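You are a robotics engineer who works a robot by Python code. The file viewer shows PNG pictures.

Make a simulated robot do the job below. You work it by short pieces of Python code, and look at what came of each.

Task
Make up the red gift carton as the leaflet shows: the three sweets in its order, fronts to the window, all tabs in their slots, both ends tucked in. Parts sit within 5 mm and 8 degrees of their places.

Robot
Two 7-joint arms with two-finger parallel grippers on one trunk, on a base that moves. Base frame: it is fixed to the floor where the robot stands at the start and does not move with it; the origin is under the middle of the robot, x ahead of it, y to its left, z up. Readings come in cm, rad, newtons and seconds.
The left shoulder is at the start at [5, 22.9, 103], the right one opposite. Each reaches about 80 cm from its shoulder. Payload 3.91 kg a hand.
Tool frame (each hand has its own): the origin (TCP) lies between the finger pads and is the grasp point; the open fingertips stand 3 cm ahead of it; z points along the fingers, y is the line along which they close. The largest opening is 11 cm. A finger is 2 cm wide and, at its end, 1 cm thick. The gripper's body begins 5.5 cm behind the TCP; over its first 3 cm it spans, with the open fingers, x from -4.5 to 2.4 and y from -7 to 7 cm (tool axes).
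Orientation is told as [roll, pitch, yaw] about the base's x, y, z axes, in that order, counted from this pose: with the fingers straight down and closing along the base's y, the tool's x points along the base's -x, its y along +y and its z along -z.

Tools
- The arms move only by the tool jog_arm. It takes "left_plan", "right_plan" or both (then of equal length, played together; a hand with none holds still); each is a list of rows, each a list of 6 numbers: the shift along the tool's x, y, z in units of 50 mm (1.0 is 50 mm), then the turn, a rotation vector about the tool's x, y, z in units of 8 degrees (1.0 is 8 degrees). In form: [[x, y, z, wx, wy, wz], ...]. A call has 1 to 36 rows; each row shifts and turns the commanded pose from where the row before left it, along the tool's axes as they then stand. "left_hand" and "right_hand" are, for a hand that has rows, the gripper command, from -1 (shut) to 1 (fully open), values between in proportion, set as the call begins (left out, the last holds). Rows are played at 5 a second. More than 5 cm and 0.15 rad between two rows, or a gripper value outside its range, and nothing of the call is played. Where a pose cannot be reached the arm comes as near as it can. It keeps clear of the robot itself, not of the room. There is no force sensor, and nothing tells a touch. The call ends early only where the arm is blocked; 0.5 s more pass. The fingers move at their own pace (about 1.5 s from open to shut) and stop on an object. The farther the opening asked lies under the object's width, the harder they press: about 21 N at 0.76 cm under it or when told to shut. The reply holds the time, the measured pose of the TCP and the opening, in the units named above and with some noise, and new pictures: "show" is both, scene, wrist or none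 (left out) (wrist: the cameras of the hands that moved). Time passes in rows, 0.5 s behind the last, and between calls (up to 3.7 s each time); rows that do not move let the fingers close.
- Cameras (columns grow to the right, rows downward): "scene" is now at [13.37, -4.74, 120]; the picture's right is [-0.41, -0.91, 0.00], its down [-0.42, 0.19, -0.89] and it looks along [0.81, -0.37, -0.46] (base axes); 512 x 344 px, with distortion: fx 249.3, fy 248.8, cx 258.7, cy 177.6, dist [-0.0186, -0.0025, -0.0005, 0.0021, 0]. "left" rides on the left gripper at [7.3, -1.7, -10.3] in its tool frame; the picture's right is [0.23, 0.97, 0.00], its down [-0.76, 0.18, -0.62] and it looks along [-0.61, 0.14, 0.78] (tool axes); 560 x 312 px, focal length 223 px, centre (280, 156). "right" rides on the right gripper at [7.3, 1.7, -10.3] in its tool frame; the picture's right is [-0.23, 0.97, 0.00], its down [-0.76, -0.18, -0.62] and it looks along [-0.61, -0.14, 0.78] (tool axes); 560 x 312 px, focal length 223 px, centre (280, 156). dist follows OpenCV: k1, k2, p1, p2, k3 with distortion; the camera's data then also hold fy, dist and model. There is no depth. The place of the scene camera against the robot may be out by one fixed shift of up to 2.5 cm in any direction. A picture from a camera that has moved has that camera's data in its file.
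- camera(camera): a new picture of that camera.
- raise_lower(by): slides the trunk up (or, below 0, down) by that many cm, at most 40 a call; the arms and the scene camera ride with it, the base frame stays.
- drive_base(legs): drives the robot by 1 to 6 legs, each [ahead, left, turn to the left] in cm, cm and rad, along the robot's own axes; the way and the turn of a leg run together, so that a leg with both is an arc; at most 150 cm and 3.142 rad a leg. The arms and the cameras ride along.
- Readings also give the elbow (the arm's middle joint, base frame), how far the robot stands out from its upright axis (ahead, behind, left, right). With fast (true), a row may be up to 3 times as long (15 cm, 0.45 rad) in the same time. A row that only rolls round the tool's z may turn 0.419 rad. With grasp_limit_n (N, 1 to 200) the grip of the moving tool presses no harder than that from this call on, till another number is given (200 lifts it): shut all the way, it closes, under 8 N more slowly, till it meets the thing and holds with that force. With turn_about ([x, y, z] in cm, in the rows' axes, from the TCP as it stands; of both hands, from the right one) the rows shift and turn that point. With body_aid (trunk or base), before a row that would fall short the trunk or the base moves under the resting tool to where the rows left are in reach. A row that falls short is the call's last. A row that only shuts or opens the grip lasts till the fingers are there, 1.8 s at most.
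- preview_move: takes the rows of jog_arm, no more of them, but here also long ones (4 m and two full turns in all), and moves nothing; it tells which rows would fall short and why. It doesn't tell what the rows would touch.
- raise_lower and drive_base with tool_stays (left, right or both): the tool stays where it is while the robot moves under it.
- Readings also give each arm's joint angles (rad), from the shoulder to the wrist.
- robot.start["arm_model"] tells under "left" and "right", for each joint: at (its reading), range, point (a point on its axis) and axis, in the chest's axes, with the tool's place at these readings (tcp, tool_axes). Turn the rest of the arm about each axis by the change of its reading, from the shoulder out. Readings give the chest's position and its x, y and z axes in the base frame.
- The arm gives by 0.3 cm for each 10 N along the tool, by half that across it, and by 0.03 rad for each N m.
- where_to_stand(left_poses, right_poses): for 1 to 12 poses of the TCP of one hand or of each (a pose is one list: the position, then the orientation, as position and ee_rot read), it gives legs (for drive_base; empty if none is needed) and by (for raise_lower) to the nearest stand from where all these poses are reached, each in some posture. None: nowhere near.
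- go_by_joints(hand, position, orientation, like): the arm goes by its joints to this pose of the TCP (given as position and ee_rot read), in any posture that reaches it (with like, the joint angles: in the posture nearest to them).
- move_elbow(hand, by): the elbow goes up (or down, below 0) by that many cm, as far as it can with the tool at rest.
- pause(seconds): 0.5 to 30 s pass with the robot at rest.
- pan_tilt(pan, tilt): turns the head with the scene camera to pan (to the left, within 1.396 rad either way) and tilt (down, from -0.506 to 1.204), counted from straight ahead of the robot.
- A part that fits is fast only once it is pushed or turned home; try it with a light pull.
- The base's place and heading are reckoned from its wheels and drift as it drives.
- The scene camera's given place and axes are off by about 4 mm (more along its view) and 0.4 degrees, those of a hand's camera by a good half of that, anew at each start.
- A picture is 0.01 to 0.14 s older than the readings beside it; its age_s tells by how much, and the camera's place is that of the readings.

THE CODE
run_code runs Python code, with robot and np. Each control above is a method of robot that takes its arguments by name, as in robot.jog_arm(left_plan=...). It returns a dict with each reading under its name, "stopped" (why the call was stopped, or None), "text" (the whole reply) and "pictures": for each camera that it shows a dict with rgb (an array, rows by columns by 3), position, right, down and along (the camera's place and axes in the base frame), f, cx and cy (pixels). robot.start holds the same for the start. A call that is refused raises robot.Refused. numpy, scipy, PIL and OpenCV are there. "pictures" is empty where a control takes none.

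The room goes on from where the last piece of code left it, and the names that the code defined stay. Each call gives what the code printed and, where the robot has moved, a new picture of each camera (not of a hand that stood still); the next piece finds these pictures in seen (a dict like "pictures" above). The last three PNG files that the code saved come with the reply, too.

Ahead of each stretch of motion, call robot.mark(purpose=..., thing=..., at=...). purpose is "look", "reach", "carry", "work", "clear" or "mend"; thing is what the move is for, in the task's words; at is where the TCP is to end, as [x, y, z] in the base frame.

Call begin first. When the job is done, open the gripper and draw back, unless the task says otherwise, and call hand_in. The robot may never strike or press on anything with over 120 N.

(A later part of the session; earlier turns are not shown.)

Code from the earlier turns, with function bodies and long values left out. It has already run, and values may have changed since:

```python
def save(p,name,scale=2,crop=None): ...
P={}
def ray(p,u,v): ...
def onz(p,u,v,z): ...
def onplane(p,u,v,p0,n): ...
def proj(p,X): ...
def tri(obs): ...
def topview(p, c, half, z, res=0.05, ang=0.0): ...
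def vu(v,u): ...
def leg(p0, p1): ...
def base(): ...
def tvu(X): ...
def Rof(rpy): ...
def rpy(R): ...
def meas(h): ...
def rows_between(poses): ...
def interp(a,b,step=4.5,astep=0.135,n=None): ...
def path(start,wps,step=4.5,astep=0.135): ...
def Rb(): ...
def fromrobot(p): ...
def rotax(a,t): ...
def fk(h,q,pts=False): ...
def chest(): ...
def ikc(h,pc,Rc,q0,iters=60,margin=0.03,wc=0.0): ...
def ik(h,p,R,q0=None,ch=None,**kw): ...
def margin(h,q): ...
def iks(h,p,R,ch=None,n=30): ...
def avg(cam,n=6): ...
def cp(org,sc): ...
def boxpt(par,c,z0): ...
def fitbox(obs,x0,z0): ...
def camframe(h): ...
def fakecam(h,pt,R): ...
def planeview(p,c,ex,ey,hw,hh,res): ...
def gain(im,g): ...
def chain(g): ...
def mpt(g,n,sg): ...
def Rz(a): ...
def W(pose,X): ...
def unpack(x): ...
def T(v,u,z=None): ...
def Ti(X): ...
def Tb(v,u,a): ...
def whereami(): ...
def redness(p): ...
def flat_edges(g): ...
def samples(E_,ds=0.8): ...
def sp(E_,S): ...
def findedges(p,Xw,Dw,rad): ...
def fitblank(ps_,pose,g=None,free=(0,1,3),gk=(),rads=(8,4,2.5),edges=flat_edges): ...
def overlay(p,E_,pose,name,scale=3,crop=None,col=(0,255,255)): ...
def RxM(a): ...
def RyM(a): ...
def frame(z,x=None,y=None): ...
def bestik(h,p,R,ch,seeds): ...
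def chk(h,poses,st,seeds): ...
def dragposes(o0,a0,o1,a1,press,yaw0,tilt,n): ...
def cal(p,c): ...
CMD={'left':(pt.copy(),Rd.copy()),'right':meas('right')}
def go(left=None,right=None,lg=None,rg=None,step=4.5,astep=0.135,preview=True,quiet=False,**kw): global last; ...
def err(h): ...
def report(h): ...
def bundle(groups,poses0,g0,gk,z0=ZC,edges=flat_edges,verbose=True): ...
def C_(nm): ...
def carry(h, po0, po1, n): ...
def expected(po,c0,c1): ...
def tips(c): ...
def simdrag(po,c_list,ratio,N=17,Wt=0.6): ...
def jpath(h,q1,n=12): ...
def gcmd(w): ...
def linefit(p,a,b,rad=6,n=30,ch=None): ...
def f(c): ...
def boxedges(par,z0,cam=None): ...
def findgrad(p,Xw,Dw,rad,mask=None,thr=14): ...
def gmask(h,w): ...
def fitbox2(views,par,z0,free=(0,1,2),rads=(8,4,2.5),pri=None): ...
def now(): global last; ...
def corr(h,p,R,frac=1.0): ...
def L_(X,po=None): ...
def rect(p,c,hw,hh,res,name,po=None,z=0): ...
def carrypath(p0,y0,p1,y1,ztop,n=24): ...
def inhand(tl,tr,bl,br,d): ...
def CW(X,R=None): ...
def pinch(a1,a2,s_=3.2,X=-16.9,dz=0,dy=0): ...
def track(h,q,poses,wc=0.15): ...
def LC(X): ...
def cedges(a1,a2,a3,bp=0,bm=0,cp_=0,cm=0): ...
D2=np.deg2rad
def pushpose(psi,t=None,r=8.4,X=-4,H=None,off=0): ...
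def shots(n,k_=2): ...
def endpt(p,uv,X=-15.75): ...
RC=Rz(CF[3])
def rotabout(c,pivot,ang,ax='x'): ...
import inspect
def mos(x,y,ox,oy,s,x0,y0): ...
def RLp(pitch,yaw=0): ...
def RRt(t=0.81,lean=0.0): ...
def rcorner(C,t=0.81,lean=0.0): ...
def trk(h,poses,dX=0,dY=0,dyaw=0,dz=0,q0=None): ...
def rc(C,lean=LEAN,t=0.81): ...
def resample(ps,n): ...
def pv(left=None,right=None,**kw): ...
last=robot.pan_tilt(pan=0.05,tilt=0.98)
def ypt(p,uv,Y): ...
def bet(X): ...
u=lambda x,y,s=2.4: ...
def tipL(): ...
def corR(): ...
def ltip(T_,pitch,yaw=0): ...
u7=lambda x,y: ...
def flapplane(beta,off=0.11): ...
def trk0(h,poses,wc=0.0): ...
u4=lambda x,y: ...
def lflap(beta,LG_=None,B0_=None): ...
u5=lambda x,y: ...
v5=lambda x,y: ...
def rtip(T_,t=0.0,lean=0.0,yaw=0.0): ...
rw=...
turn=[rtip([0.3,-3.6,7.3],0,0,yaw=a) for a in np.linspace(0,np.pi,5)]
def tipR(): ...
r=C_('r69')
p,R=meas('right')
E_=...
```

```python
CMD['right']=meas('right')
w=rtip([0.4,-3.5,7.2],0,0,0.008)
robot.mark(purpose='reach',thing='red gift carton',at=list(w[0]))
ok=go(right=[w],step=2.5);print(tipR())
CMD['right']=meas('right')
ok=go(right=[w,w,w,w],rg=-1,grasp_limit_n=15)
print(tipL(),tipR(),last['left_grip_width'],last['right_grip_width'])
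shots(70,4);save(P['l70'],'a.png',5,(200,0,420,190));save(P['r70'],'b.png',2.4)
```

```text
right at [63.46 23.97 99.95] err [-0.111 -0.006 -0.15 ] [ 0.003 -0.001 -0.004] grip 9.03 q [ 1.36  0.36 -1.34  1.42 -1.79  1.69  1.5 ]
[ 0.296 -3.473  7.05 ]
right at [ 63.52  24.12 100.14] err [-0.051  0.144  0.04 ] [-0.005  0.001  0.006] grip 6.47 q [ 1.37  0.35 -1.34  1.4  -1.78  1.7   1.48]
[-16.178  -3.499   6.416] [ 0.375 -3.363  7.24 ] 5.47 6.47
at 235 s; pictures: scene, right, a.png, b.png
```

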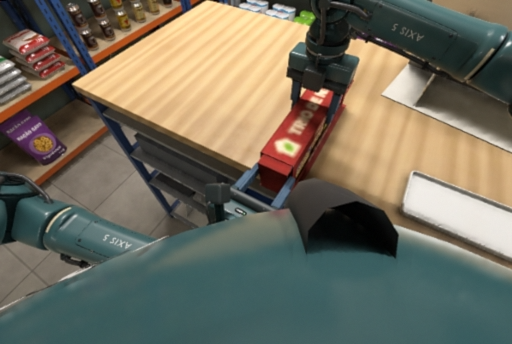

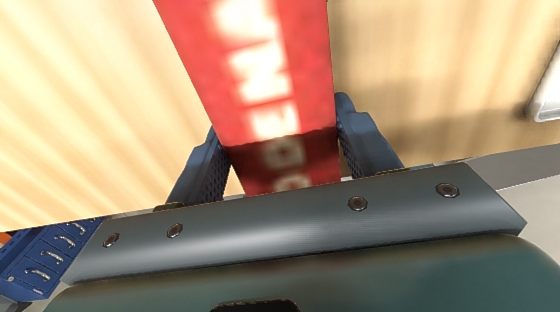

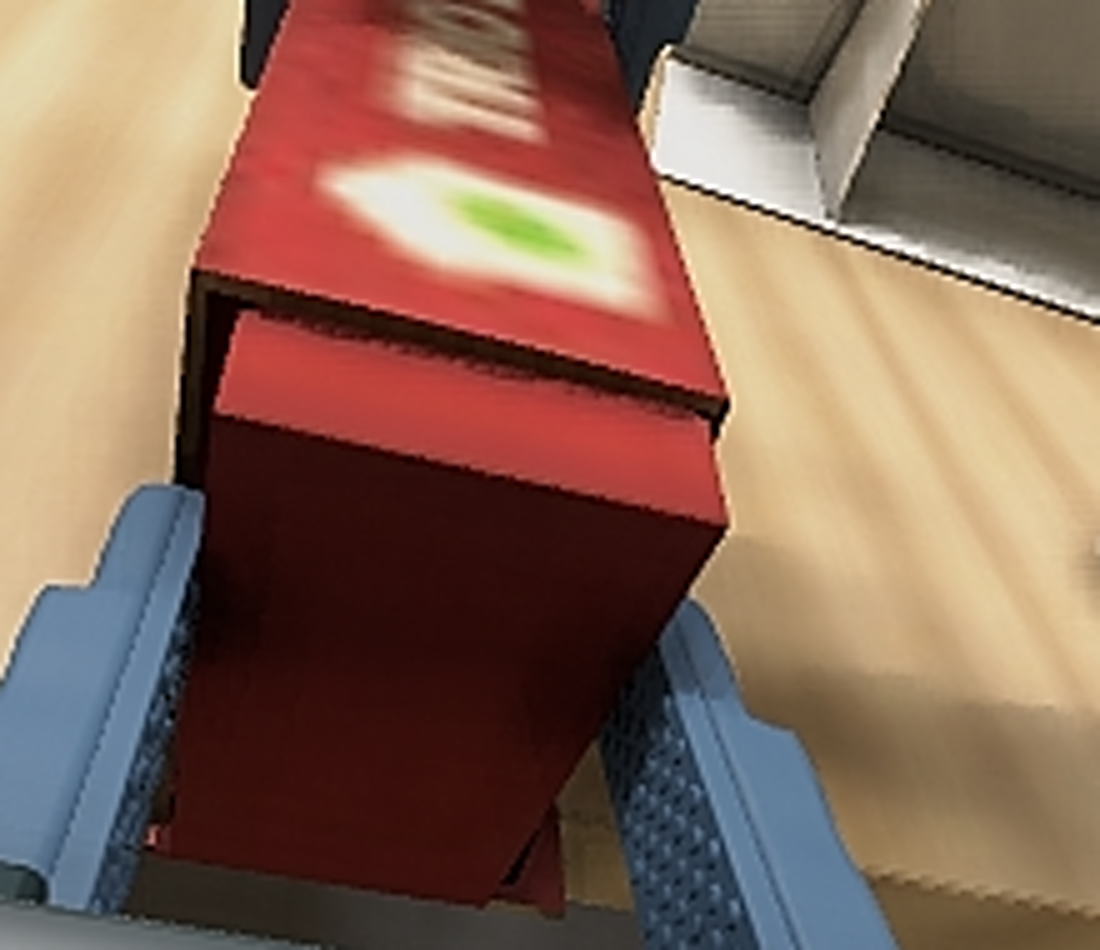

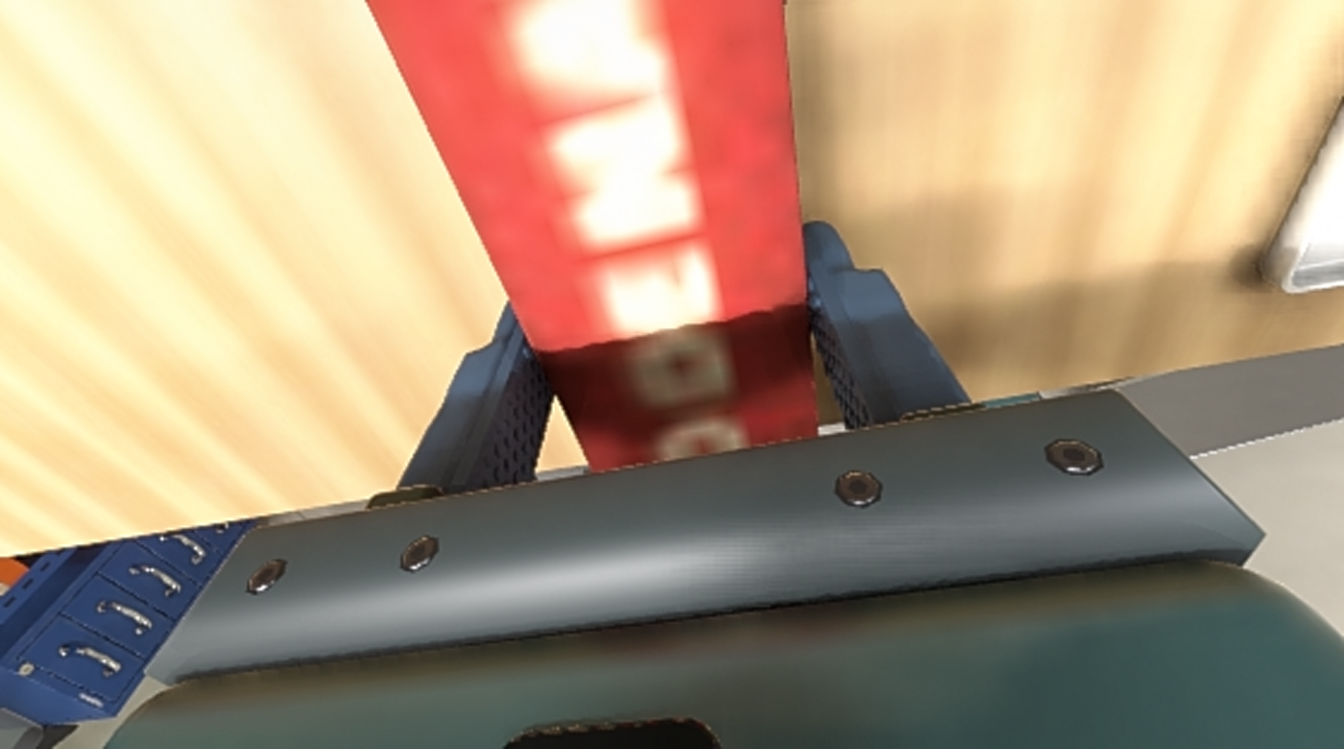

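```python
b=C_('l70')
for nm,uv in [('tb out',(192,268)),('tb in',(208,290)),('tf out',(730,402)),('tongue b',(242,313)),('tongue f',(710,421))]: print(nm,endpt(b,u5(*uv),-15.5))
CMD['right']=meas('right');CMD['left']=meas('left');LG=meas('left');HX=-15.9
wr=(CMD['right'][0]+RC@[0,-0.2,-0.04],CMD['right'][1])
lw=[LG,lflap(2,LG,0),lflap(4.2,LG,0)]
robot.mark(purpose='work',thing='tuck the tongue of the near end flap',at=list(lw[-1][0]))
ok=go(left=lw,right=[wr])
print(tipL(),tipR(),last['left_grip_width'],last['right_grip_width'])
shots(71,4);save(P['l71'],'a.png',5,(200,0,420,190))
```

```text
tb out [-15.5    -0.455   9.923]
tb in [-15.5    -0.652   9.721]
tf out [-15.5    -6.874   9.881]
tongue b [-15.5    -1.057   9.551]
tongue f [-15.5    -6.749   9.594]
left at [44.9  19.67 96.93] err [-0.173 -0.258 -0.162] [ 0.003 -0.006  0.004] grip 5.47 q [ 0.85  0.59 -1.84  2.34 -0.66 -1.38 -1.6 ]
right at [ 63.62  24.08 100.17] err [0.057 0.155 0.07 ] [ 0.     0.    -0.008] grip 6.48 q [ 1.37  0.36 -1.34  1.4  -1.78  1.7   1.48]
[-15.935  -3.702   6.275] [ 0.464 -3.424  7.27 ] 5.47 6.48
at 236 s; pictures: scene, left, a.png
```

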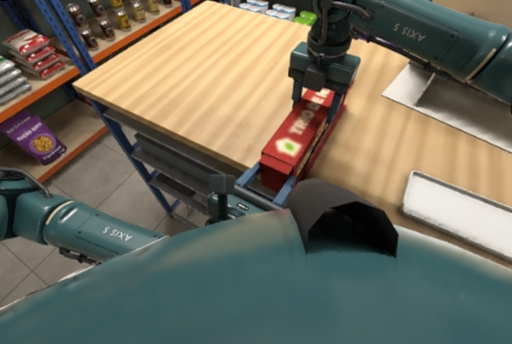

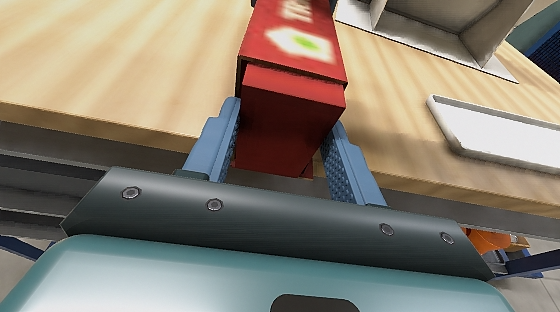

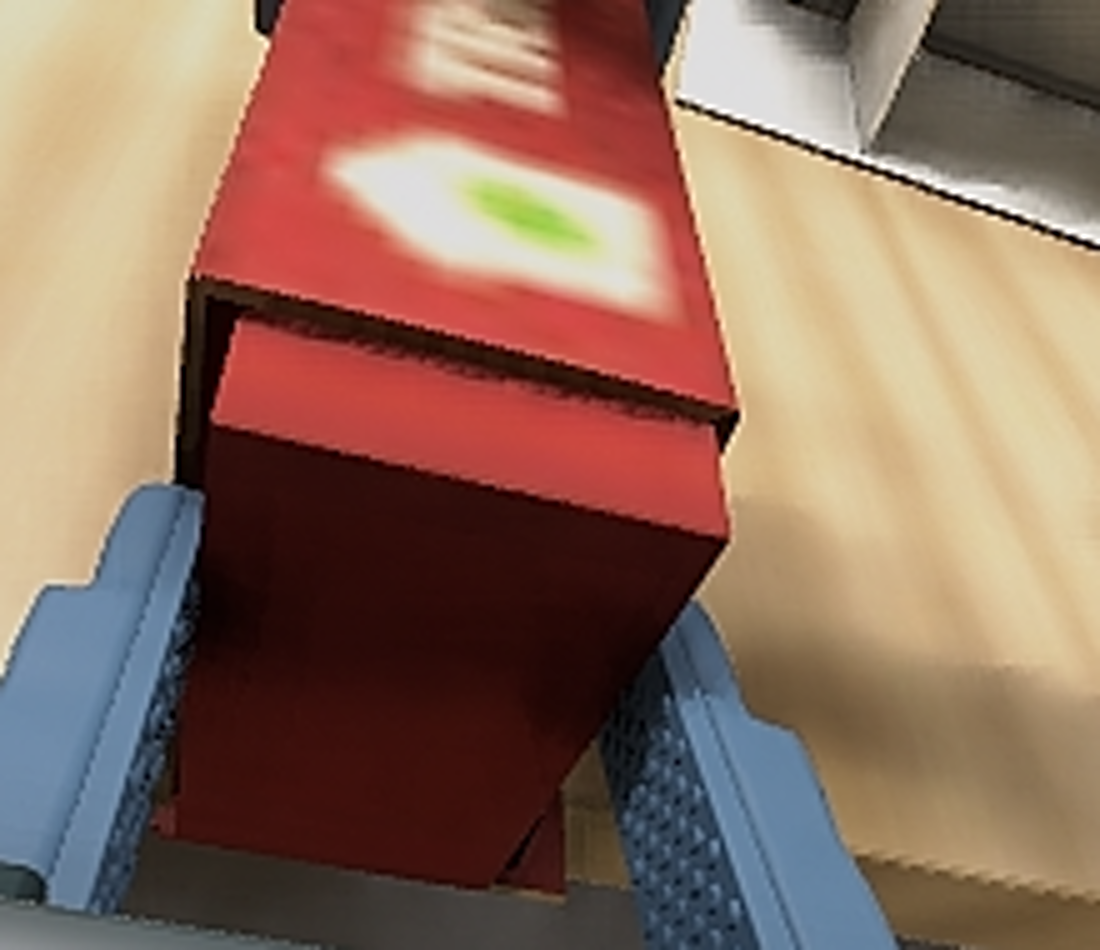

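```python
P['l71']=avg('left',12);P['s71']=avg('scene',12)
save(gain(P['l71']['rgb'],2.0),'a.png',20,(318,62,362,118));save(gain(P['l71']['rgb'],2.0),'b.png',20,(228,45,272,95))
save(gain(P['s71']['rgb'],1.4),'c.png',12,(240,125,330,205))
b=C_('l71')
for nm,uv in [('tb out',(190,278)),('tb in',(206,300)),('tf out',(740,412)),('tongue b',(240,320)),('tongue f',(714,430))]: print(nm,endpt(b,u5(*uv),-15.4))
```

```text
tb out [-15.4    -0.388   9.956]
tb in [-15.4    -0.578   9.751]
tf out [-15.4    -6.75    9.945]
tongue b [-15.4    -0.967   9.613]
tongue f [-15.4    -6.565   9.649]
at 236 s; pictures: a.png, b.png, c.png
```

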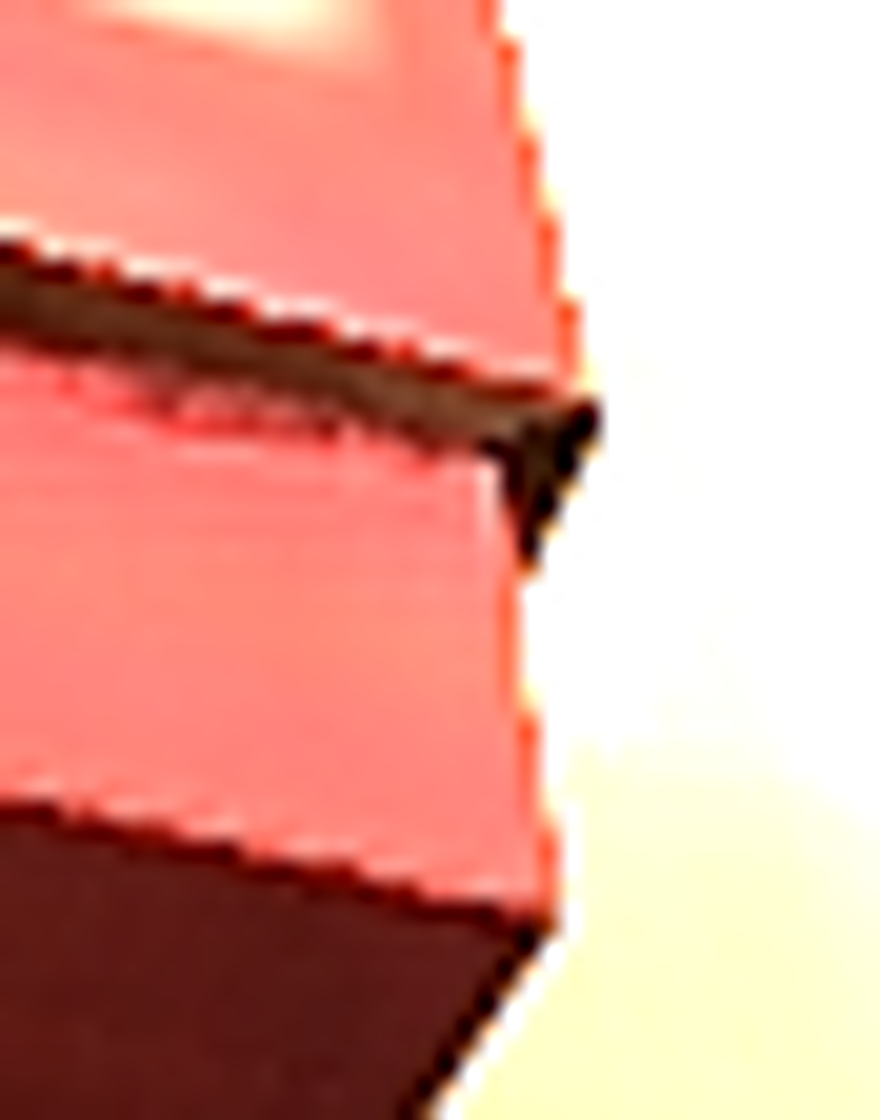

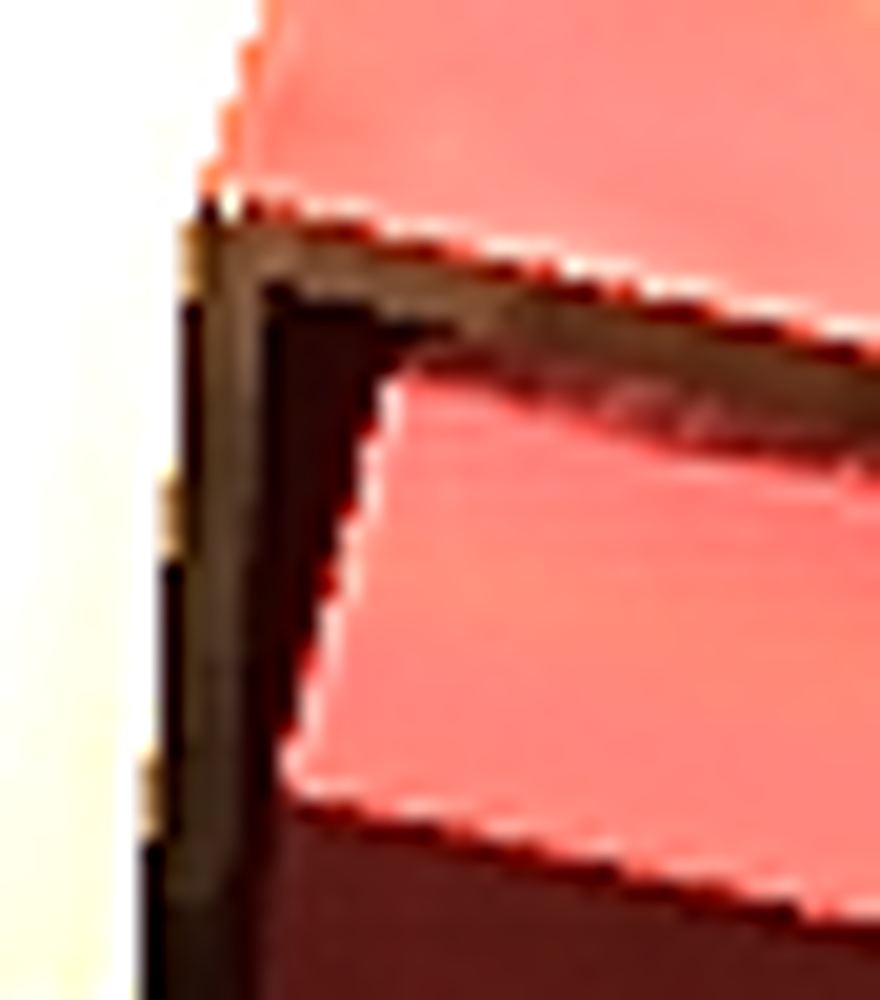

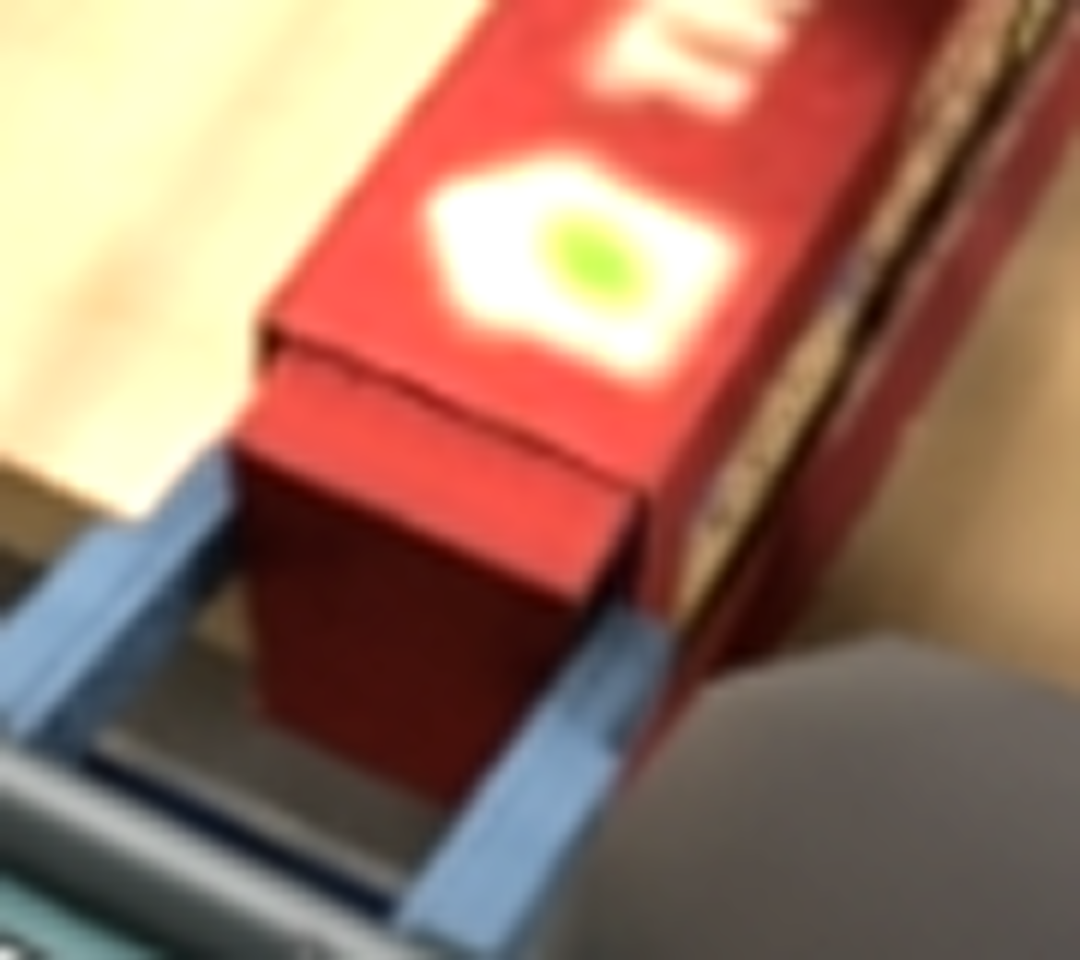

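```python
CMD['left']=meas('left');p0,R0=CMD['left']
lw=[(p0+RC@[-0.05,0.3,0.05],R0),(p0+RC@[0.1,0.32,0.05],R0),(p0+RC@[0.28,0.32,0.05],R0)]
robot.mark(purpose='work',thing='tuck the tongue of the near end flap',at=list(lw[-1][0]))
ok=go(left=lw)
print(tipL(),tipR(),last['left_grip_width'],last['right_grip_width'])
shots(72,6);save(gain(P['l72']['rgb'],1.4),'a.png',8,(215,35,365,190))
```

```text
left at [45.09 20.   97.16] err [-0.015 -0.043  0.18 ] [ 1.835  0.188 -2.34 ] grip 5.47 q [ 0.86  0.61 -1.83  2.35 -0.64 -1.35 -1.6 ]
[-18.532  -4.033   4.325] [-2.116 -4.086  9.535] 5.47 6.48
at 237 s; pictures: scene, a.png
```

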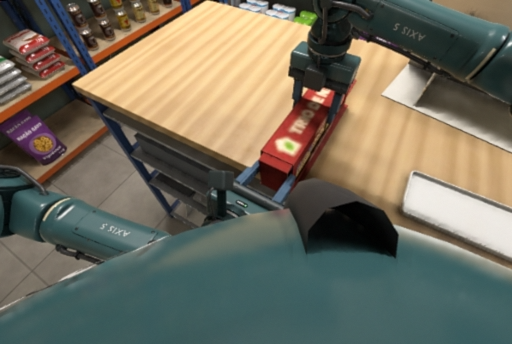

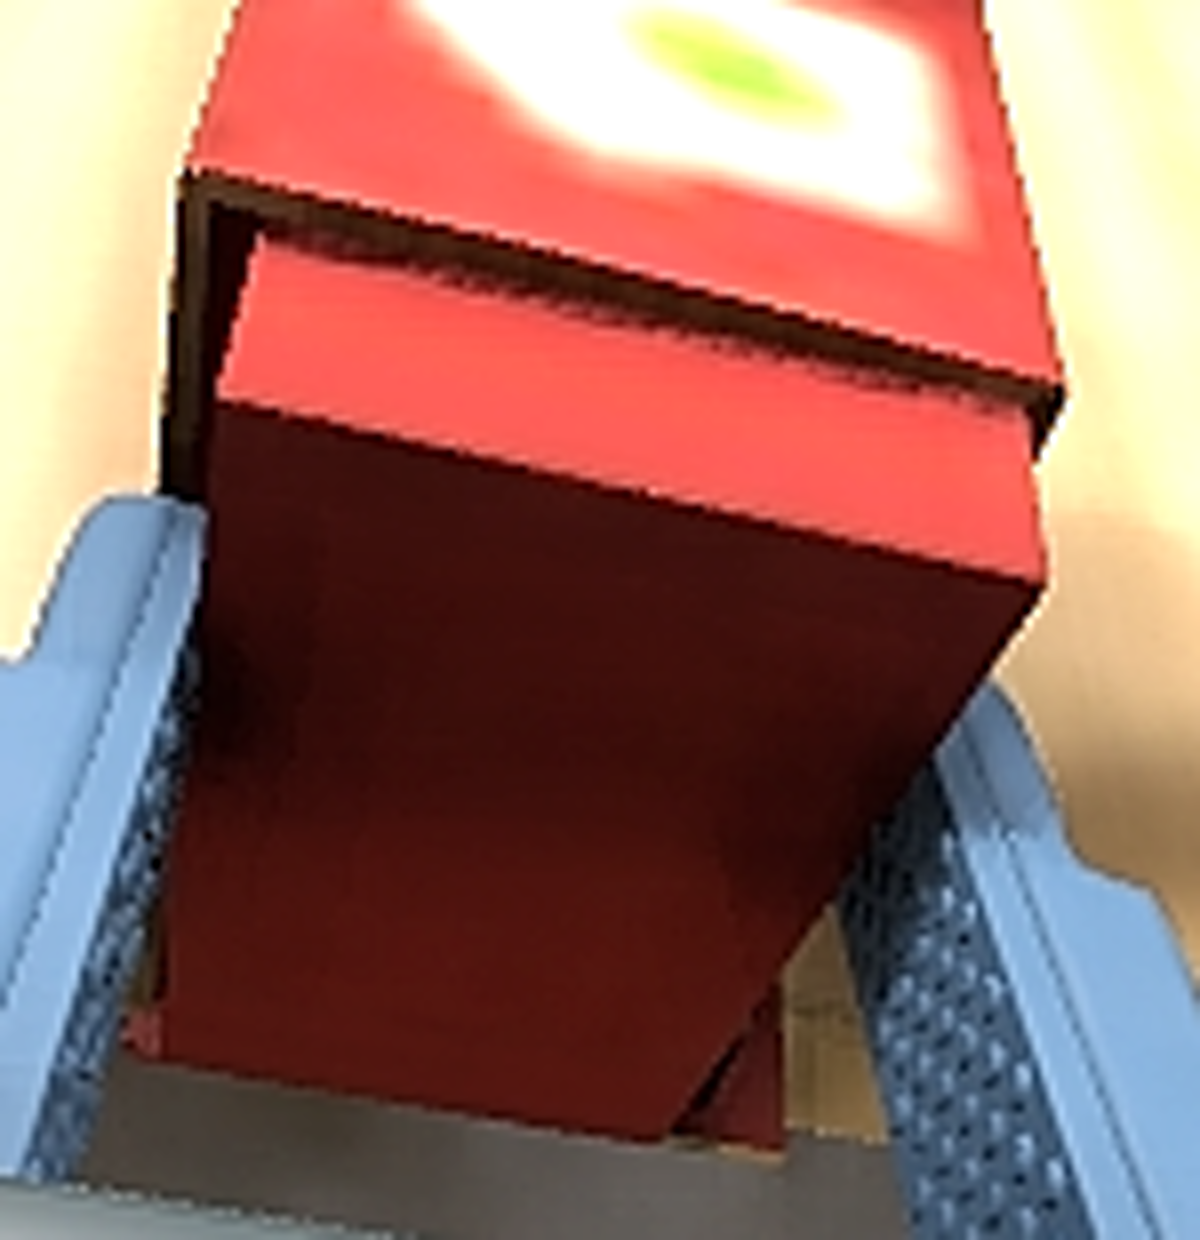

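```python
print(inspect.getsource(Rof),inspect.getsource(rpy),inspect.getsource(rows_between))
R0=np.diag([-1.,1,-1])
report('left');report('right');print(tipL(),tipR())
u8=lambda x,y:mos(x,y,0,0,8,215,35)
def width_solve(p,uv1,uv2,wd):
    from scipy.optimize import brentq
    X=brentq(lambda X:np.linalg.norm(endpt(p,uv1,X)-endpt(p,uv2,X))-wd,-22,-10);return endpt(p,uv1,X).round(2),endpt(p,uv2,X).round(2)
for nm,tb,tf,cb,cf,rb,rf in [('l67',u5(187,237),u5(698,350),u5(216,405),u5(728,517),u5(175,860),u5(487,912)),('l69',u5(173,263),u5(720,388),u5(215,412),u5(729,524),u5(175,852),u5(487,908)),('l70',u5(191,267),u5(731,402),u5(213,412),u5(729,526),u5(175,852),u5(487,908)),('l71',u5(189,277),u5(741,412),u5(211,422),u5(729,540),u5(178,838),u5(492,890)),('l72',u8(180,170),u8(1068,385),u8(217,402),u8(1047,585),u8(165,1060),u8(660,1143))]:
    print(nm,'top',*width_solve(C_(nm),tb,tf,6.4),'crease',*width_solve(C_(nm),cb,cf,5.62),'root',*width_solve(C_(nm),rb,rf,5.62))
save(P['r72'],'a.png',2.4);save(P['r70'],'b.png',2.4)
```

```text
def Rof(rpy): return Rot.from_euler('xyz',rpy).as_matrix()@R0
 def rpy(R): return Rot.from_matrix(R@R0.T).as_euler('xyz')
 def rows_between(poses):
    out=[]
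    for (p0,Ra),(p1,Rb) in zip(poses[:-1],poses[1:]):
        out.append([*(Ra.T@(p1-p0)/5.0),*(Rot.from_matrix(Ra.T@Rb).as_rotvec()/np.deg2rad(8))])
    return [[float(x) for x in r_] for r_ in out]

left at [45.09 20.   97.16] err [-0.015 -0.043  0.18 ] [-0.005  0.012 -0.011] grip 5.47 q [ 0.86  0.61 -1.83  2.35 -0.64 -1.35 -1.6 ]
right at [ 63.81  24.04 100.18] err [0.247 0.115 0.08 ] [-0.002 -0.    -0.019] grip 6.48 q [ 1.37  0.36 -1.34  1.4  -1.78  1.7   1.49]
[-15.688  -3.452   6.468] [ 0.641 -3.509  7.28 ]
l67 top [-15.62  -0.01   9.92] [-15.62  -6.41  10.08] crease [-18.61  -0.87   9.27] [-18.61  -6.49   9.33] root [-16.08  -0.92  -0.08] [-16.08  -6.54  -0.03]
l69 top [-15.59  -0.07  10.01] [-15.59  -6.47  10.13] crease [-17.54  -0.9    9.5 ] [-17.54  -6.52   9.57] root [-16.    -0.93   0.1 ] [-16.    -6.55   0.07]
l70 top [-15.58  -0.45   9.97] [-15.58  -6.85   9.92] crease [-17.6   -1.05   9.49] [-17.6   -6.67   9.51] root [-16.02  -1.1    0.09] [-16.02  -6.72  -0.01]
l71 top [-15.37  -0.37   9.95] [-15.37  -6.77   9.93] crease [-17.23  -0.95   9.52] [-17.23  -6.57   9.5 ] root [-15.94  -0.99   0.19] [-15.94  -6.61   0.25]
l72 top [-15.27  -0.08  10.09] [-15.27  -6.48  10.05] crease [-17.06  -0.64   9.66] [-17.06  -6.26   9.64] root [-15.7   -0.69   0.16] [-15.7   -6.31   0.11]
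at 237 s; pictures: a.png, b.png
```

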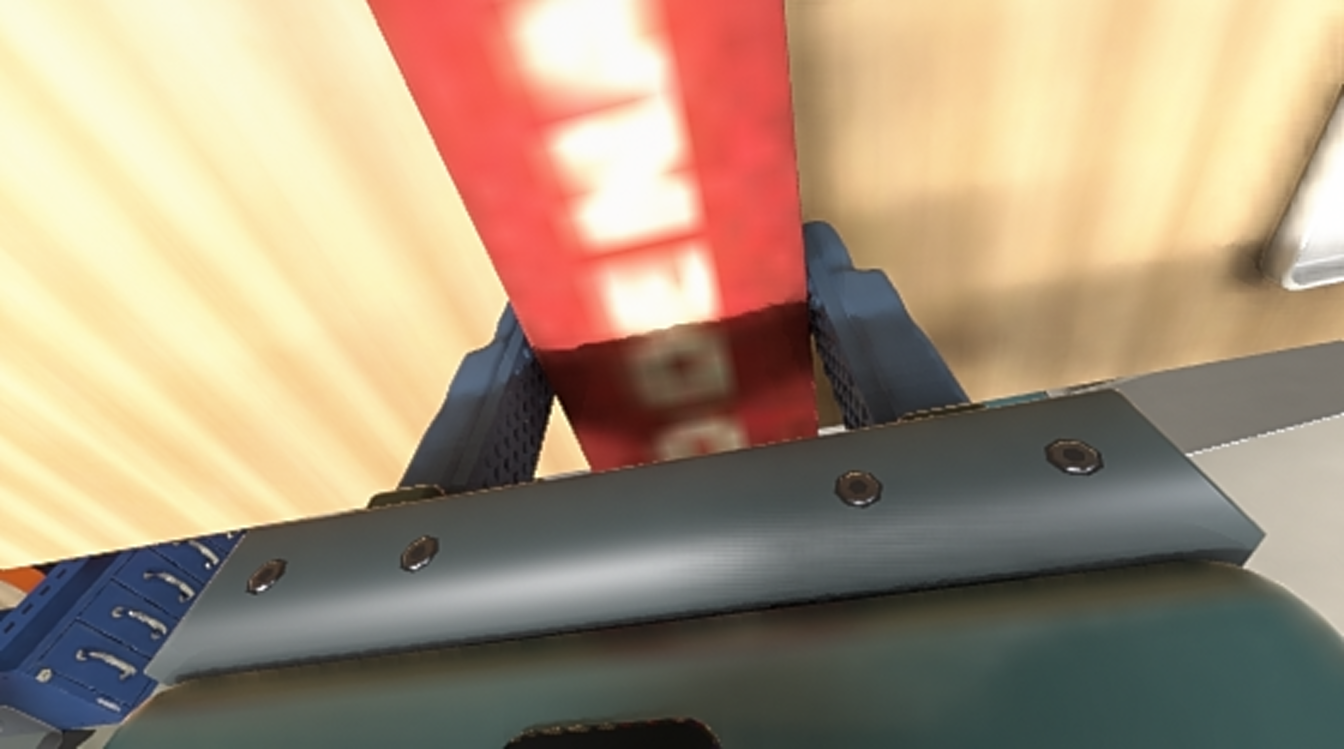

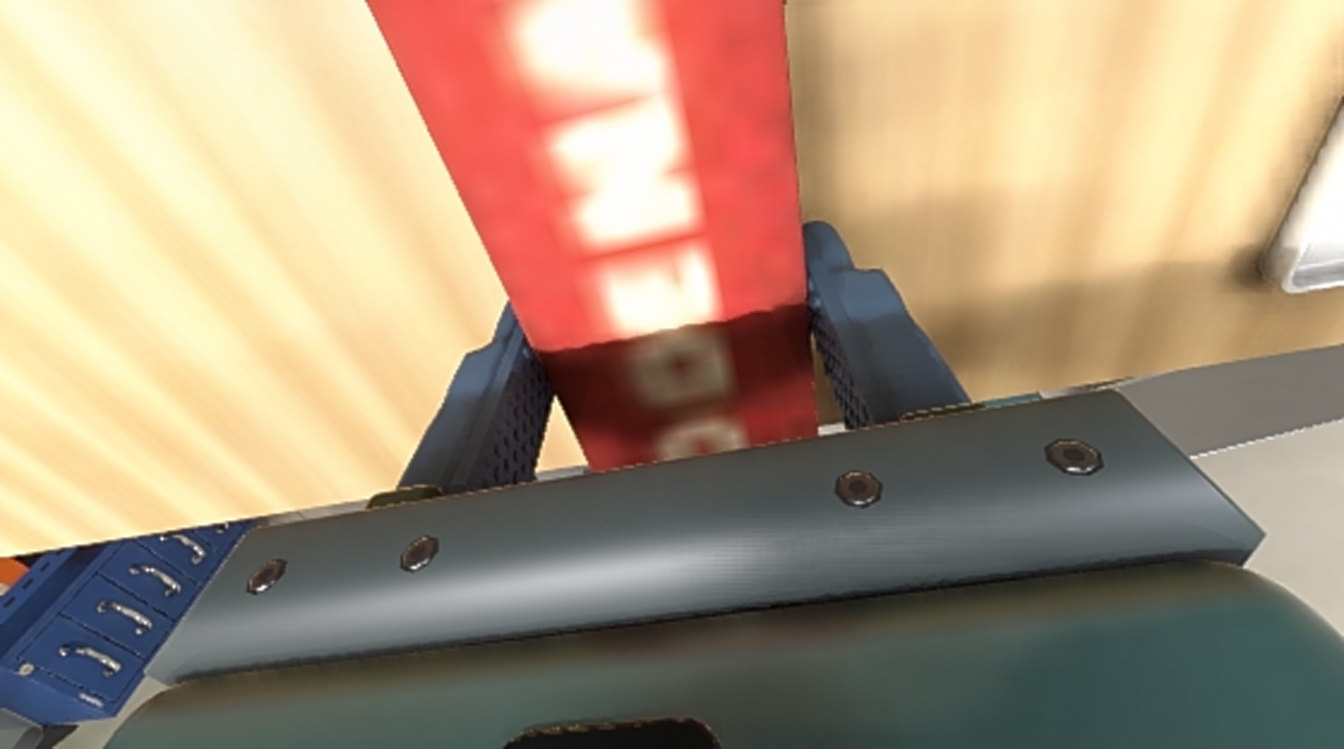

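```python
CMD['left']=meas('left')
lw=[(CMD['left'][0]+RC@[-0.1,0,0],CMD['left'][1]),(CMD['left'][0]+RC@[-0.15,0,0],CMD['left'][1]),ltip([-18.0,-3.45,7.7],0.12)]
robot.mark(purpose='reach',thing='near end flap',at=list(lw[-1][0]))
ok=go(left=lw,lg=gcmd(6.4))
print(tipL(),tipR(),last['left_grip_width'],last['right_grip_width'])
shots(73,4);save(gain(P['l73']['rgb'],1.4),'a.png',6,(205,35,385,215))
```

```text
left at [43.17 19.74 97.92] err [ 0.394  0.276 -0.127] [ 0.004 -0.007  0.012] grip 6.43 q [ 0.81  0.63 -1.9   2.35 -0.87 -1.39 -1.55]
[-17.553  -3.229   7.597] [ 0.577 -3.465  7.25 ] 6.43 6.48
at 238 s; pictures: scene, left, a.png
```

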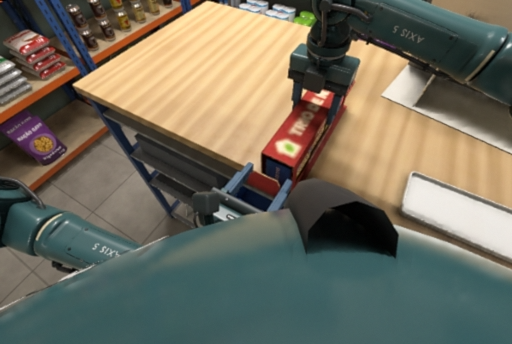

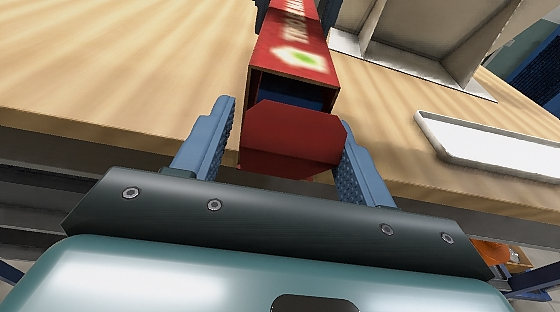

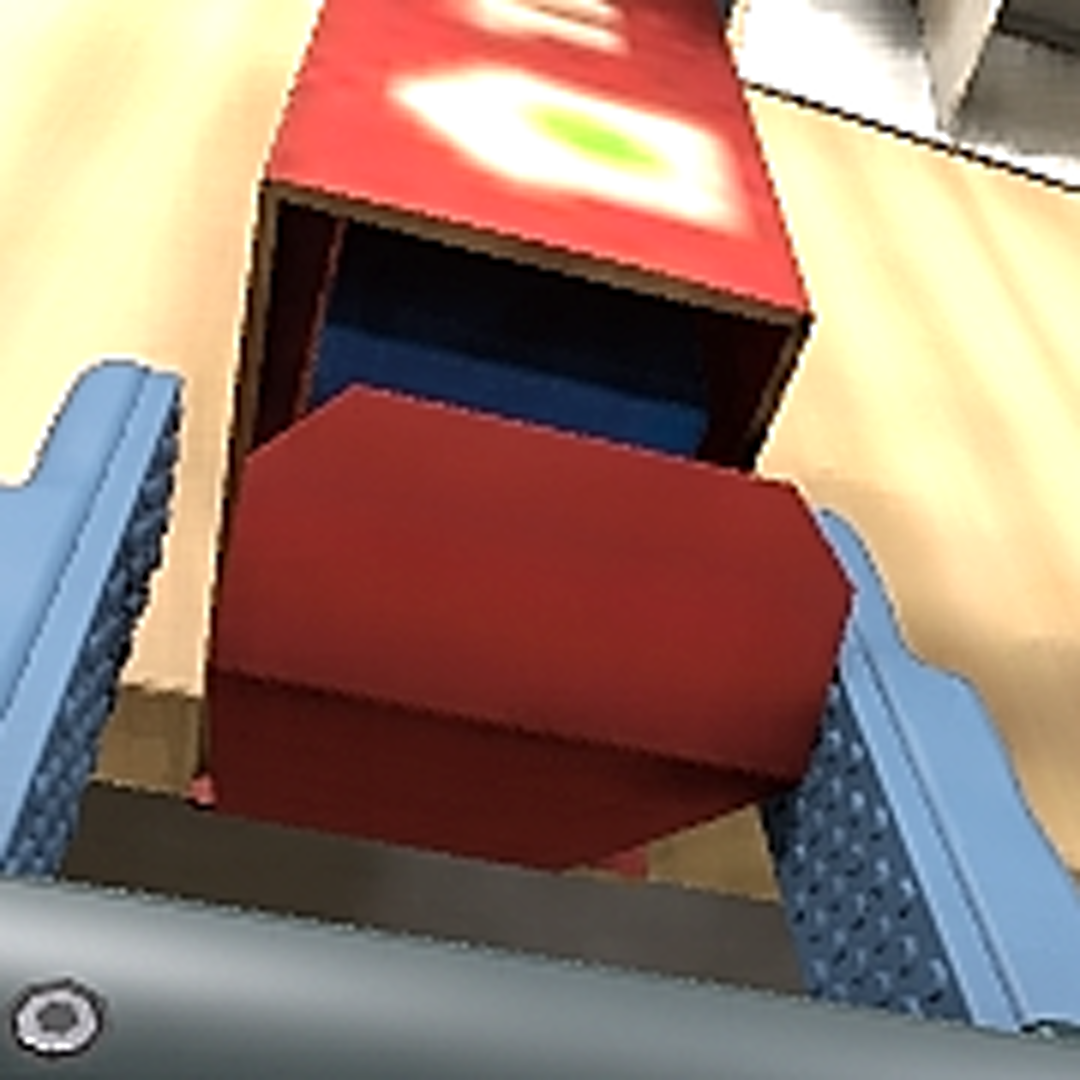

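```python
u6=lambda x,y:mos(x,y,0,0,6,205,35)
b=C_('l73')
print('top',*width_solve(b,u6(262,180),u6(815,317),6.4))
print('root',*width_solve(b,u6(217,808),u6(560,872),5.62))
def ws(p,uv1,uv2,wd):
    from scipy.optimize import brentq
    o1,d1=ray(p,*uv1);o2,d2=ray(p,*uv2);l1=RC.T@d1;l2=RC.T@d2;o=LC(o1)
    # points on the two rays that differ only in Y by wd
    A=np.array([l1,-l2]).T;s=np.linalg.lstsq(A,np.array([0,wd,0]),rcond=None)[0]
    return (o+s[0]*l1).round(2),(o+s[1]*l2).round(2)
cr=ws(b,u6(217,668),u6(800,783),5.62);ch=ws(b,u6(247,462),u6(856,595),5.62);tp=ws(b,u6(353,384),u6(793,486),4.0)
print('crease',cr,'cham',ch,'tip',tp)
HX=-15.75;print(bet(cr[0]),np.degrees(np.arctan2(ch[0][2]-cr[0][2],ch[0][0]-cr[0][0])),np.degrees(np.arctan2(tp[0][2]-cr[0][2],tp[0][0]-cr[0][0])))
print('sweet',endpt(b,u6(328,325),-14.95),endpt(b,u6(708,410),-14.95))
```

```text
top [-15.29  -0.42  10.09] [-15.29  -6.82  10.05]
root [-15.78  -1.03   0.27] [-15.78  -6.64   0.19]
crease (array([-20.77,  -1.04,   8.02]), array([-20.79,  -6.66,   8.  ])) cham (array([-19.95,  -0.99,   9.71]), array([-19.97,  -6.61,   9.68])) tip (array([-19.54,  -1.75,  10.43]), array([-19.55,  -5.75,  10.4 ]))
[57.6   9.37] 64.11700921609467 62.96144076418709
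sweet [-14.95   -1.386   8.388] [-14.95   -6.178   8.412]
at 238 s; pictures: none, as the robot has not moved
```

```python
CMD['left']=meas('left');FY=-3.85;HZ=0.15
def gripw(beta,r,prot,pitch,yaw=0):
    b_=D2(beta);pt=np.array([HX-r*np.cos(b_),FY,HZ+r*np.sin(b_)])+(0.11+prot)*np.array([np.sin(b_),0,np.cos(b_)])
    R=RLp(pitch,yaw);return CW(pt-2.95*R[:,2],R)
for r_,pit in [(6.8,-0.45),(6.8,-0.3),(6.8,-0.15),(5.5,-0.45),(5.5,-0.3),(6.8,0.0)]:
    print(r_,pit,end=' ');pv(left=[gripw(57.6,r_,0.05,pit)])
```

```text
6.8 -0.45 5 every row is in reach
6.8 -0.3 4 every row is in reach
6.8 -0.15 2 every row is in reach
5.5 -0.45 5 every row is in reach
5.5 -0.3 4 every row is in reach
6.8 0.0 1 every row is in reach
at 238 s; pictures: scene
```

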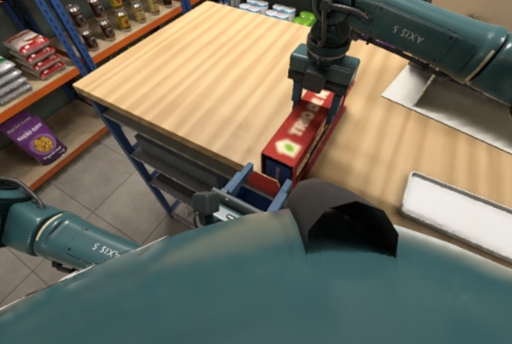

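```python
w=gripw(57.6,6.8,0.1,-0.42)
lw=[(CMD['left'][0]+RC@[0,-0.55,0],CMD['left'][1]),w]
robot.mark(purpose='mend',thing='near end flap edges',at=list(w[0]))
ok=go(left=lw,lg=gcmd(7.6))
print(tipL(),tipR(),last['left_grip_width'],last['right_grip_width'])
shots(74,6);save(gain(P['l74']['rgb'],1.4),'a.png',6,(190,0,400,200))
```

```text
left at [41.75 18.97 94.86] err [-0.105  0.117  0.059] [-0.004  0.     0.002] grip 7.62 q [ 0.68  0.53 -2.01  1.92 -1.6  -1.53 -1.14]
[-19.337  -3.704   6.039] [ 0.565 -3.478  7.25 ] 7.62 6.47
at 240 s; pictures: scene, left, a.png
```

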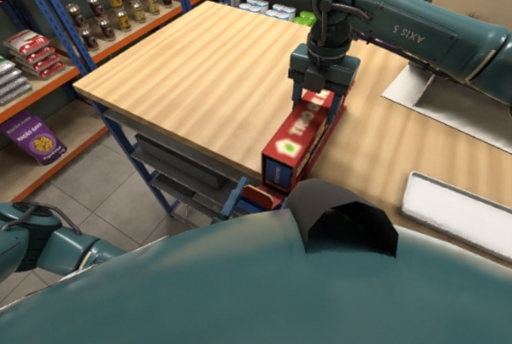

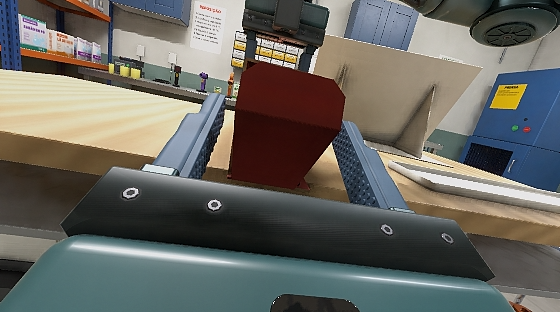

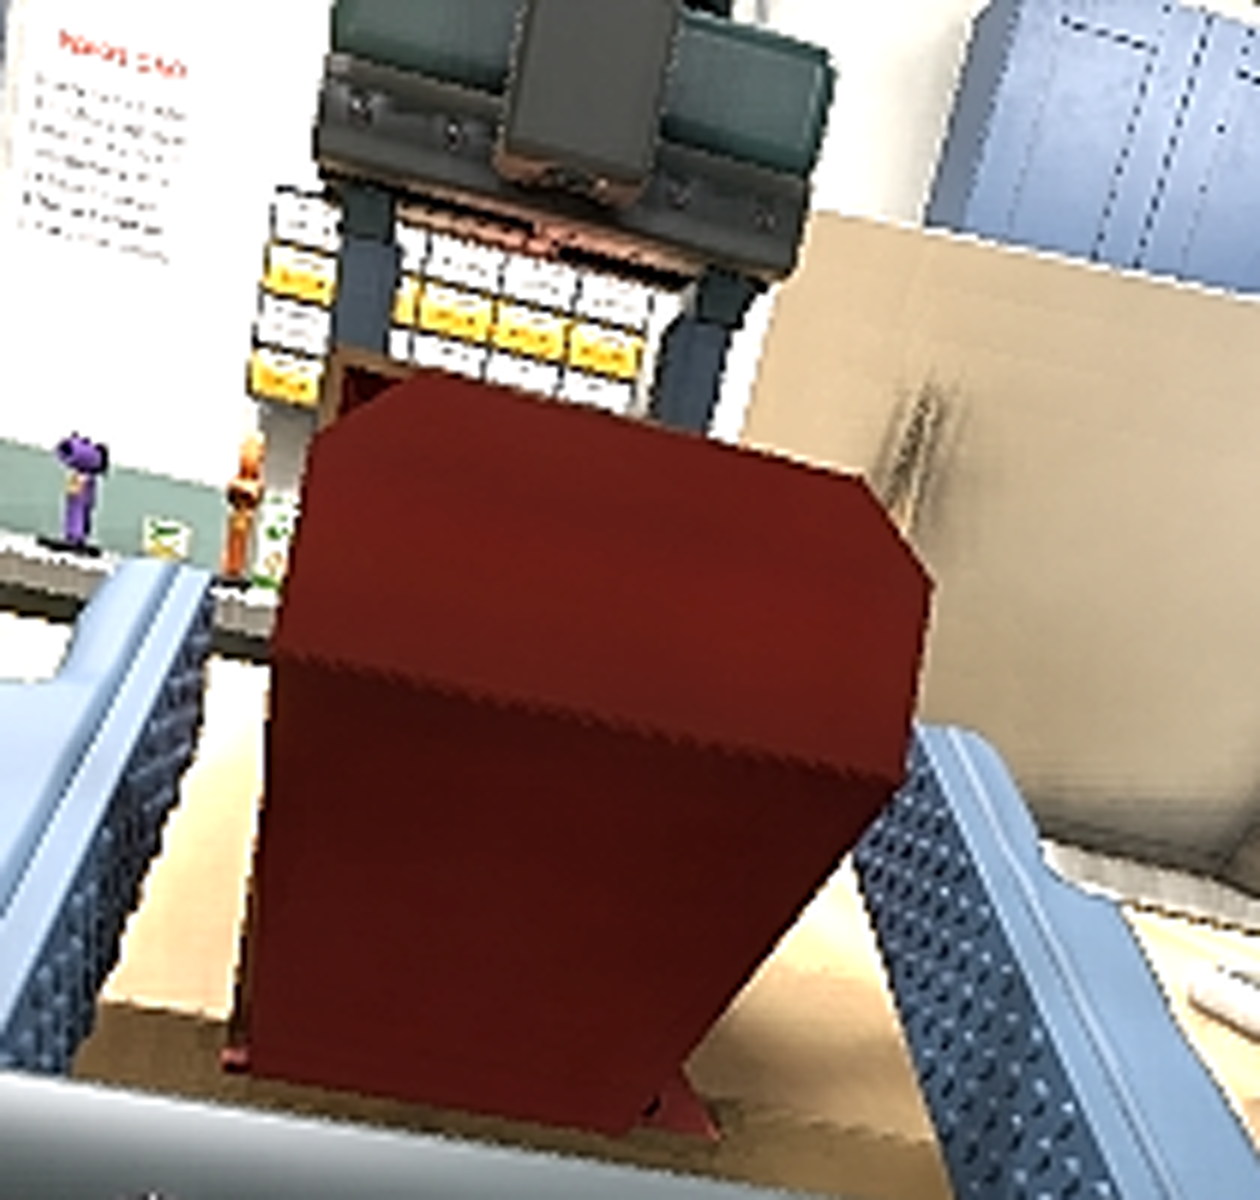

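```python
u6b=lambda x,y:mos(x,y,0,0,6,190,0)
b=C_('l74');p,R=meas('left')
tool=lambda X:(R.T@(CW(X)-p)).round(2)
cr=ws(b,u6b(274,650),u6b(903,786),5.62);ro=ws(b,u6b(250,1072),u6b(622,1138),5.62)
print('crease',cr,[tool(x) for x in cr]);print('root',ro,[tool(x) for x in ro])
for d in(0,0.1,0.2):
    up=ws(b,u6b(212,572),u6b(915,722),7.62+d);lo=ws(b,u6b(198,745),u6b(855,858),7.62+d)
    print(d,'tips',[tool(x) for x in up],[tool(x) for x in lo])
    b3=C_('l73');up=ws(b3,u6(182,377),u6(820,512),6.43+d)
    Mb=np.array([b3['right'],b3['down'],b3['along']]);Ma=np.array([b['right'],b['down'],b['along']])
    print('   l73',[tool(LC(b['position']+Ma.T@(Mb@(CW(x)-b3['position'])))) for x in up])
c0=np.mean([tool(x) for x in cr],0);r0=np.mean([tool(x) for x in ro],0)
for x in(1,0,-1): t=(x-r0[0])/(c0[0]-r0[0]);print('outer face at tool x',x,r0+t*(c0-r0))
```

```text
crease (array([-22.81,  -1.03,   6.71]), array([-22.81,  -6.65,   6.69])) [array([ 2.03, -2.68,  0.01]), array([ 2.  ,  2.94, -0.02])]
root (array([-15.78,  -1.02,   0.2 ]), array([-15.8 ,  -6.64,   0.16])) [array([-6.77, -2.7 ,  3.78]), array([-6.82,  2.92,  3.73])]
0 tips [array([ 1.32, -3.66,  2.69]), array([1.34, 3.96, 2.7 ])] [array([-0.66, -3.64,  2.58]), array([-0.49,  3.98,  2.67])]
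   l73 [array([ 1.76, -2.94,  1.74]), array([1.79, 3.49, 1.71])]
0.1 tips [array([ 1.25, -3.68,  2.87]), array([1.26, 4.04, 2.86])] [array([-0.77, -3.66,  2.74]), array([-0.6 ,  4.05,  2.83])]
   l73 [array([ 1.67, -2.96,  1.93]), array([1.71, 3.56, 1.89])]
0.2 tips [array([ 1.16, -3.71,  3.04]), array([1.18, 4.11, 3.03])] [array([-0.87, -3.69,  2.91]), array([-0.71,  4.12,  3.  ])]
   l73 [array([ 1.58, -2.98,  2.12]), array([1.62, 3.65, 2.08])]
outer face at tool x 1 [1.    0.128 0.428]
outer face at tool x 0 [0.    0.125 0.855]
outer face at tool x -1 [-1.     0.123  1.282]
at 240 s; pictures: none, as the robot has not moved
```

```python
ch=ws(b,u6b(313,437),u6b(935,585),5.62);print(ch,bet(cr[0]),np.degrees(np.arctan2(ch[0][2]-cr[0][2],ch[0][0]-cr[0][0])))
CMD['left']=meas('left');FY=-3.8
BG=np.degrees(np.arctan2(cr[0][2]+0.08-HZ,HX-(cr[0][0]+0.075)));print(BG)
for r_,pit in [(6.8,-0.7),(6.8,-0.6),(6.8,-0.5),(6.0,-0.7),(6.0,-0.6)]:
    print(r_,pit,end=' ');g_=gripw(BG,r_,0.05,pit);pv(left=[g_]+[rotabout(g_,[HX,0,HZ],D2(a),'y') for a in(10,20,30,40,48)])
trk0('left',[gripw(BG,6.5,0.05,-0.65)])
```

```text
(array([-22.28,  -1.02,   8.47]), array([-22.28,  -6.64,   8.46])) [43.07  9.66] 73.24104158281918
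43.54951772799991
6.8 -0.7 13 every row is in reach
6.8 -0.6 12 every row is in reach
6.8 -0.5 11 every row is in reach
6.0 -0.7 13 every row is in reach
6.0 -0.6 12 every row is in reach
   [-22.7  -3.8   3. ] [ 0.64  0.44 -2.02  1.66 -1.8  -1.69 -1.  ] e 0.00 elb [-45.4  20.2   7.9] wr [-37.8  -3.8  -8.5]
at 240 s; pictures: scene
```

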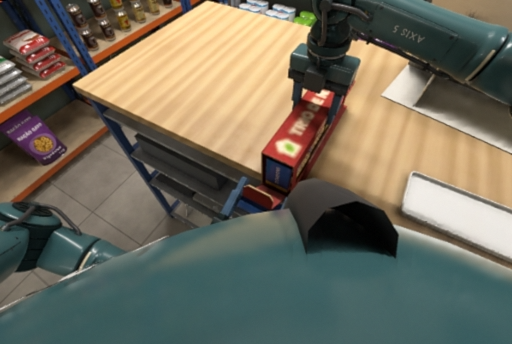

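```python
w=gripw(BG,6.6,0.08,-0.68)
robot.mark(purpose='mend',thing='near end flap edges',at=list(w[0]))
ok=go(left=[w])
print(tipL(),tipR(),last['left_grip_width'],last['right_grip_width'])
shots(75,6);save(gain(P['l75']['rgb'],1.4),'a.png',6,(190,0,400,200))
```

```text
left at [41.13 18.53 92.9 ] err [ 0.054 -0.203 -0.08 ] [-0.    -0.003  0.003] grip 7.62 q [ 0.62  0.42 -2.01  1.63 -1.83 -1.7  -0.99]
[-20.437  -4.001   4.73 ] [ 0.566 -3.491  7.25 ] 7.62 6.47
at 240 s; pictures: scene, left, a.png
```

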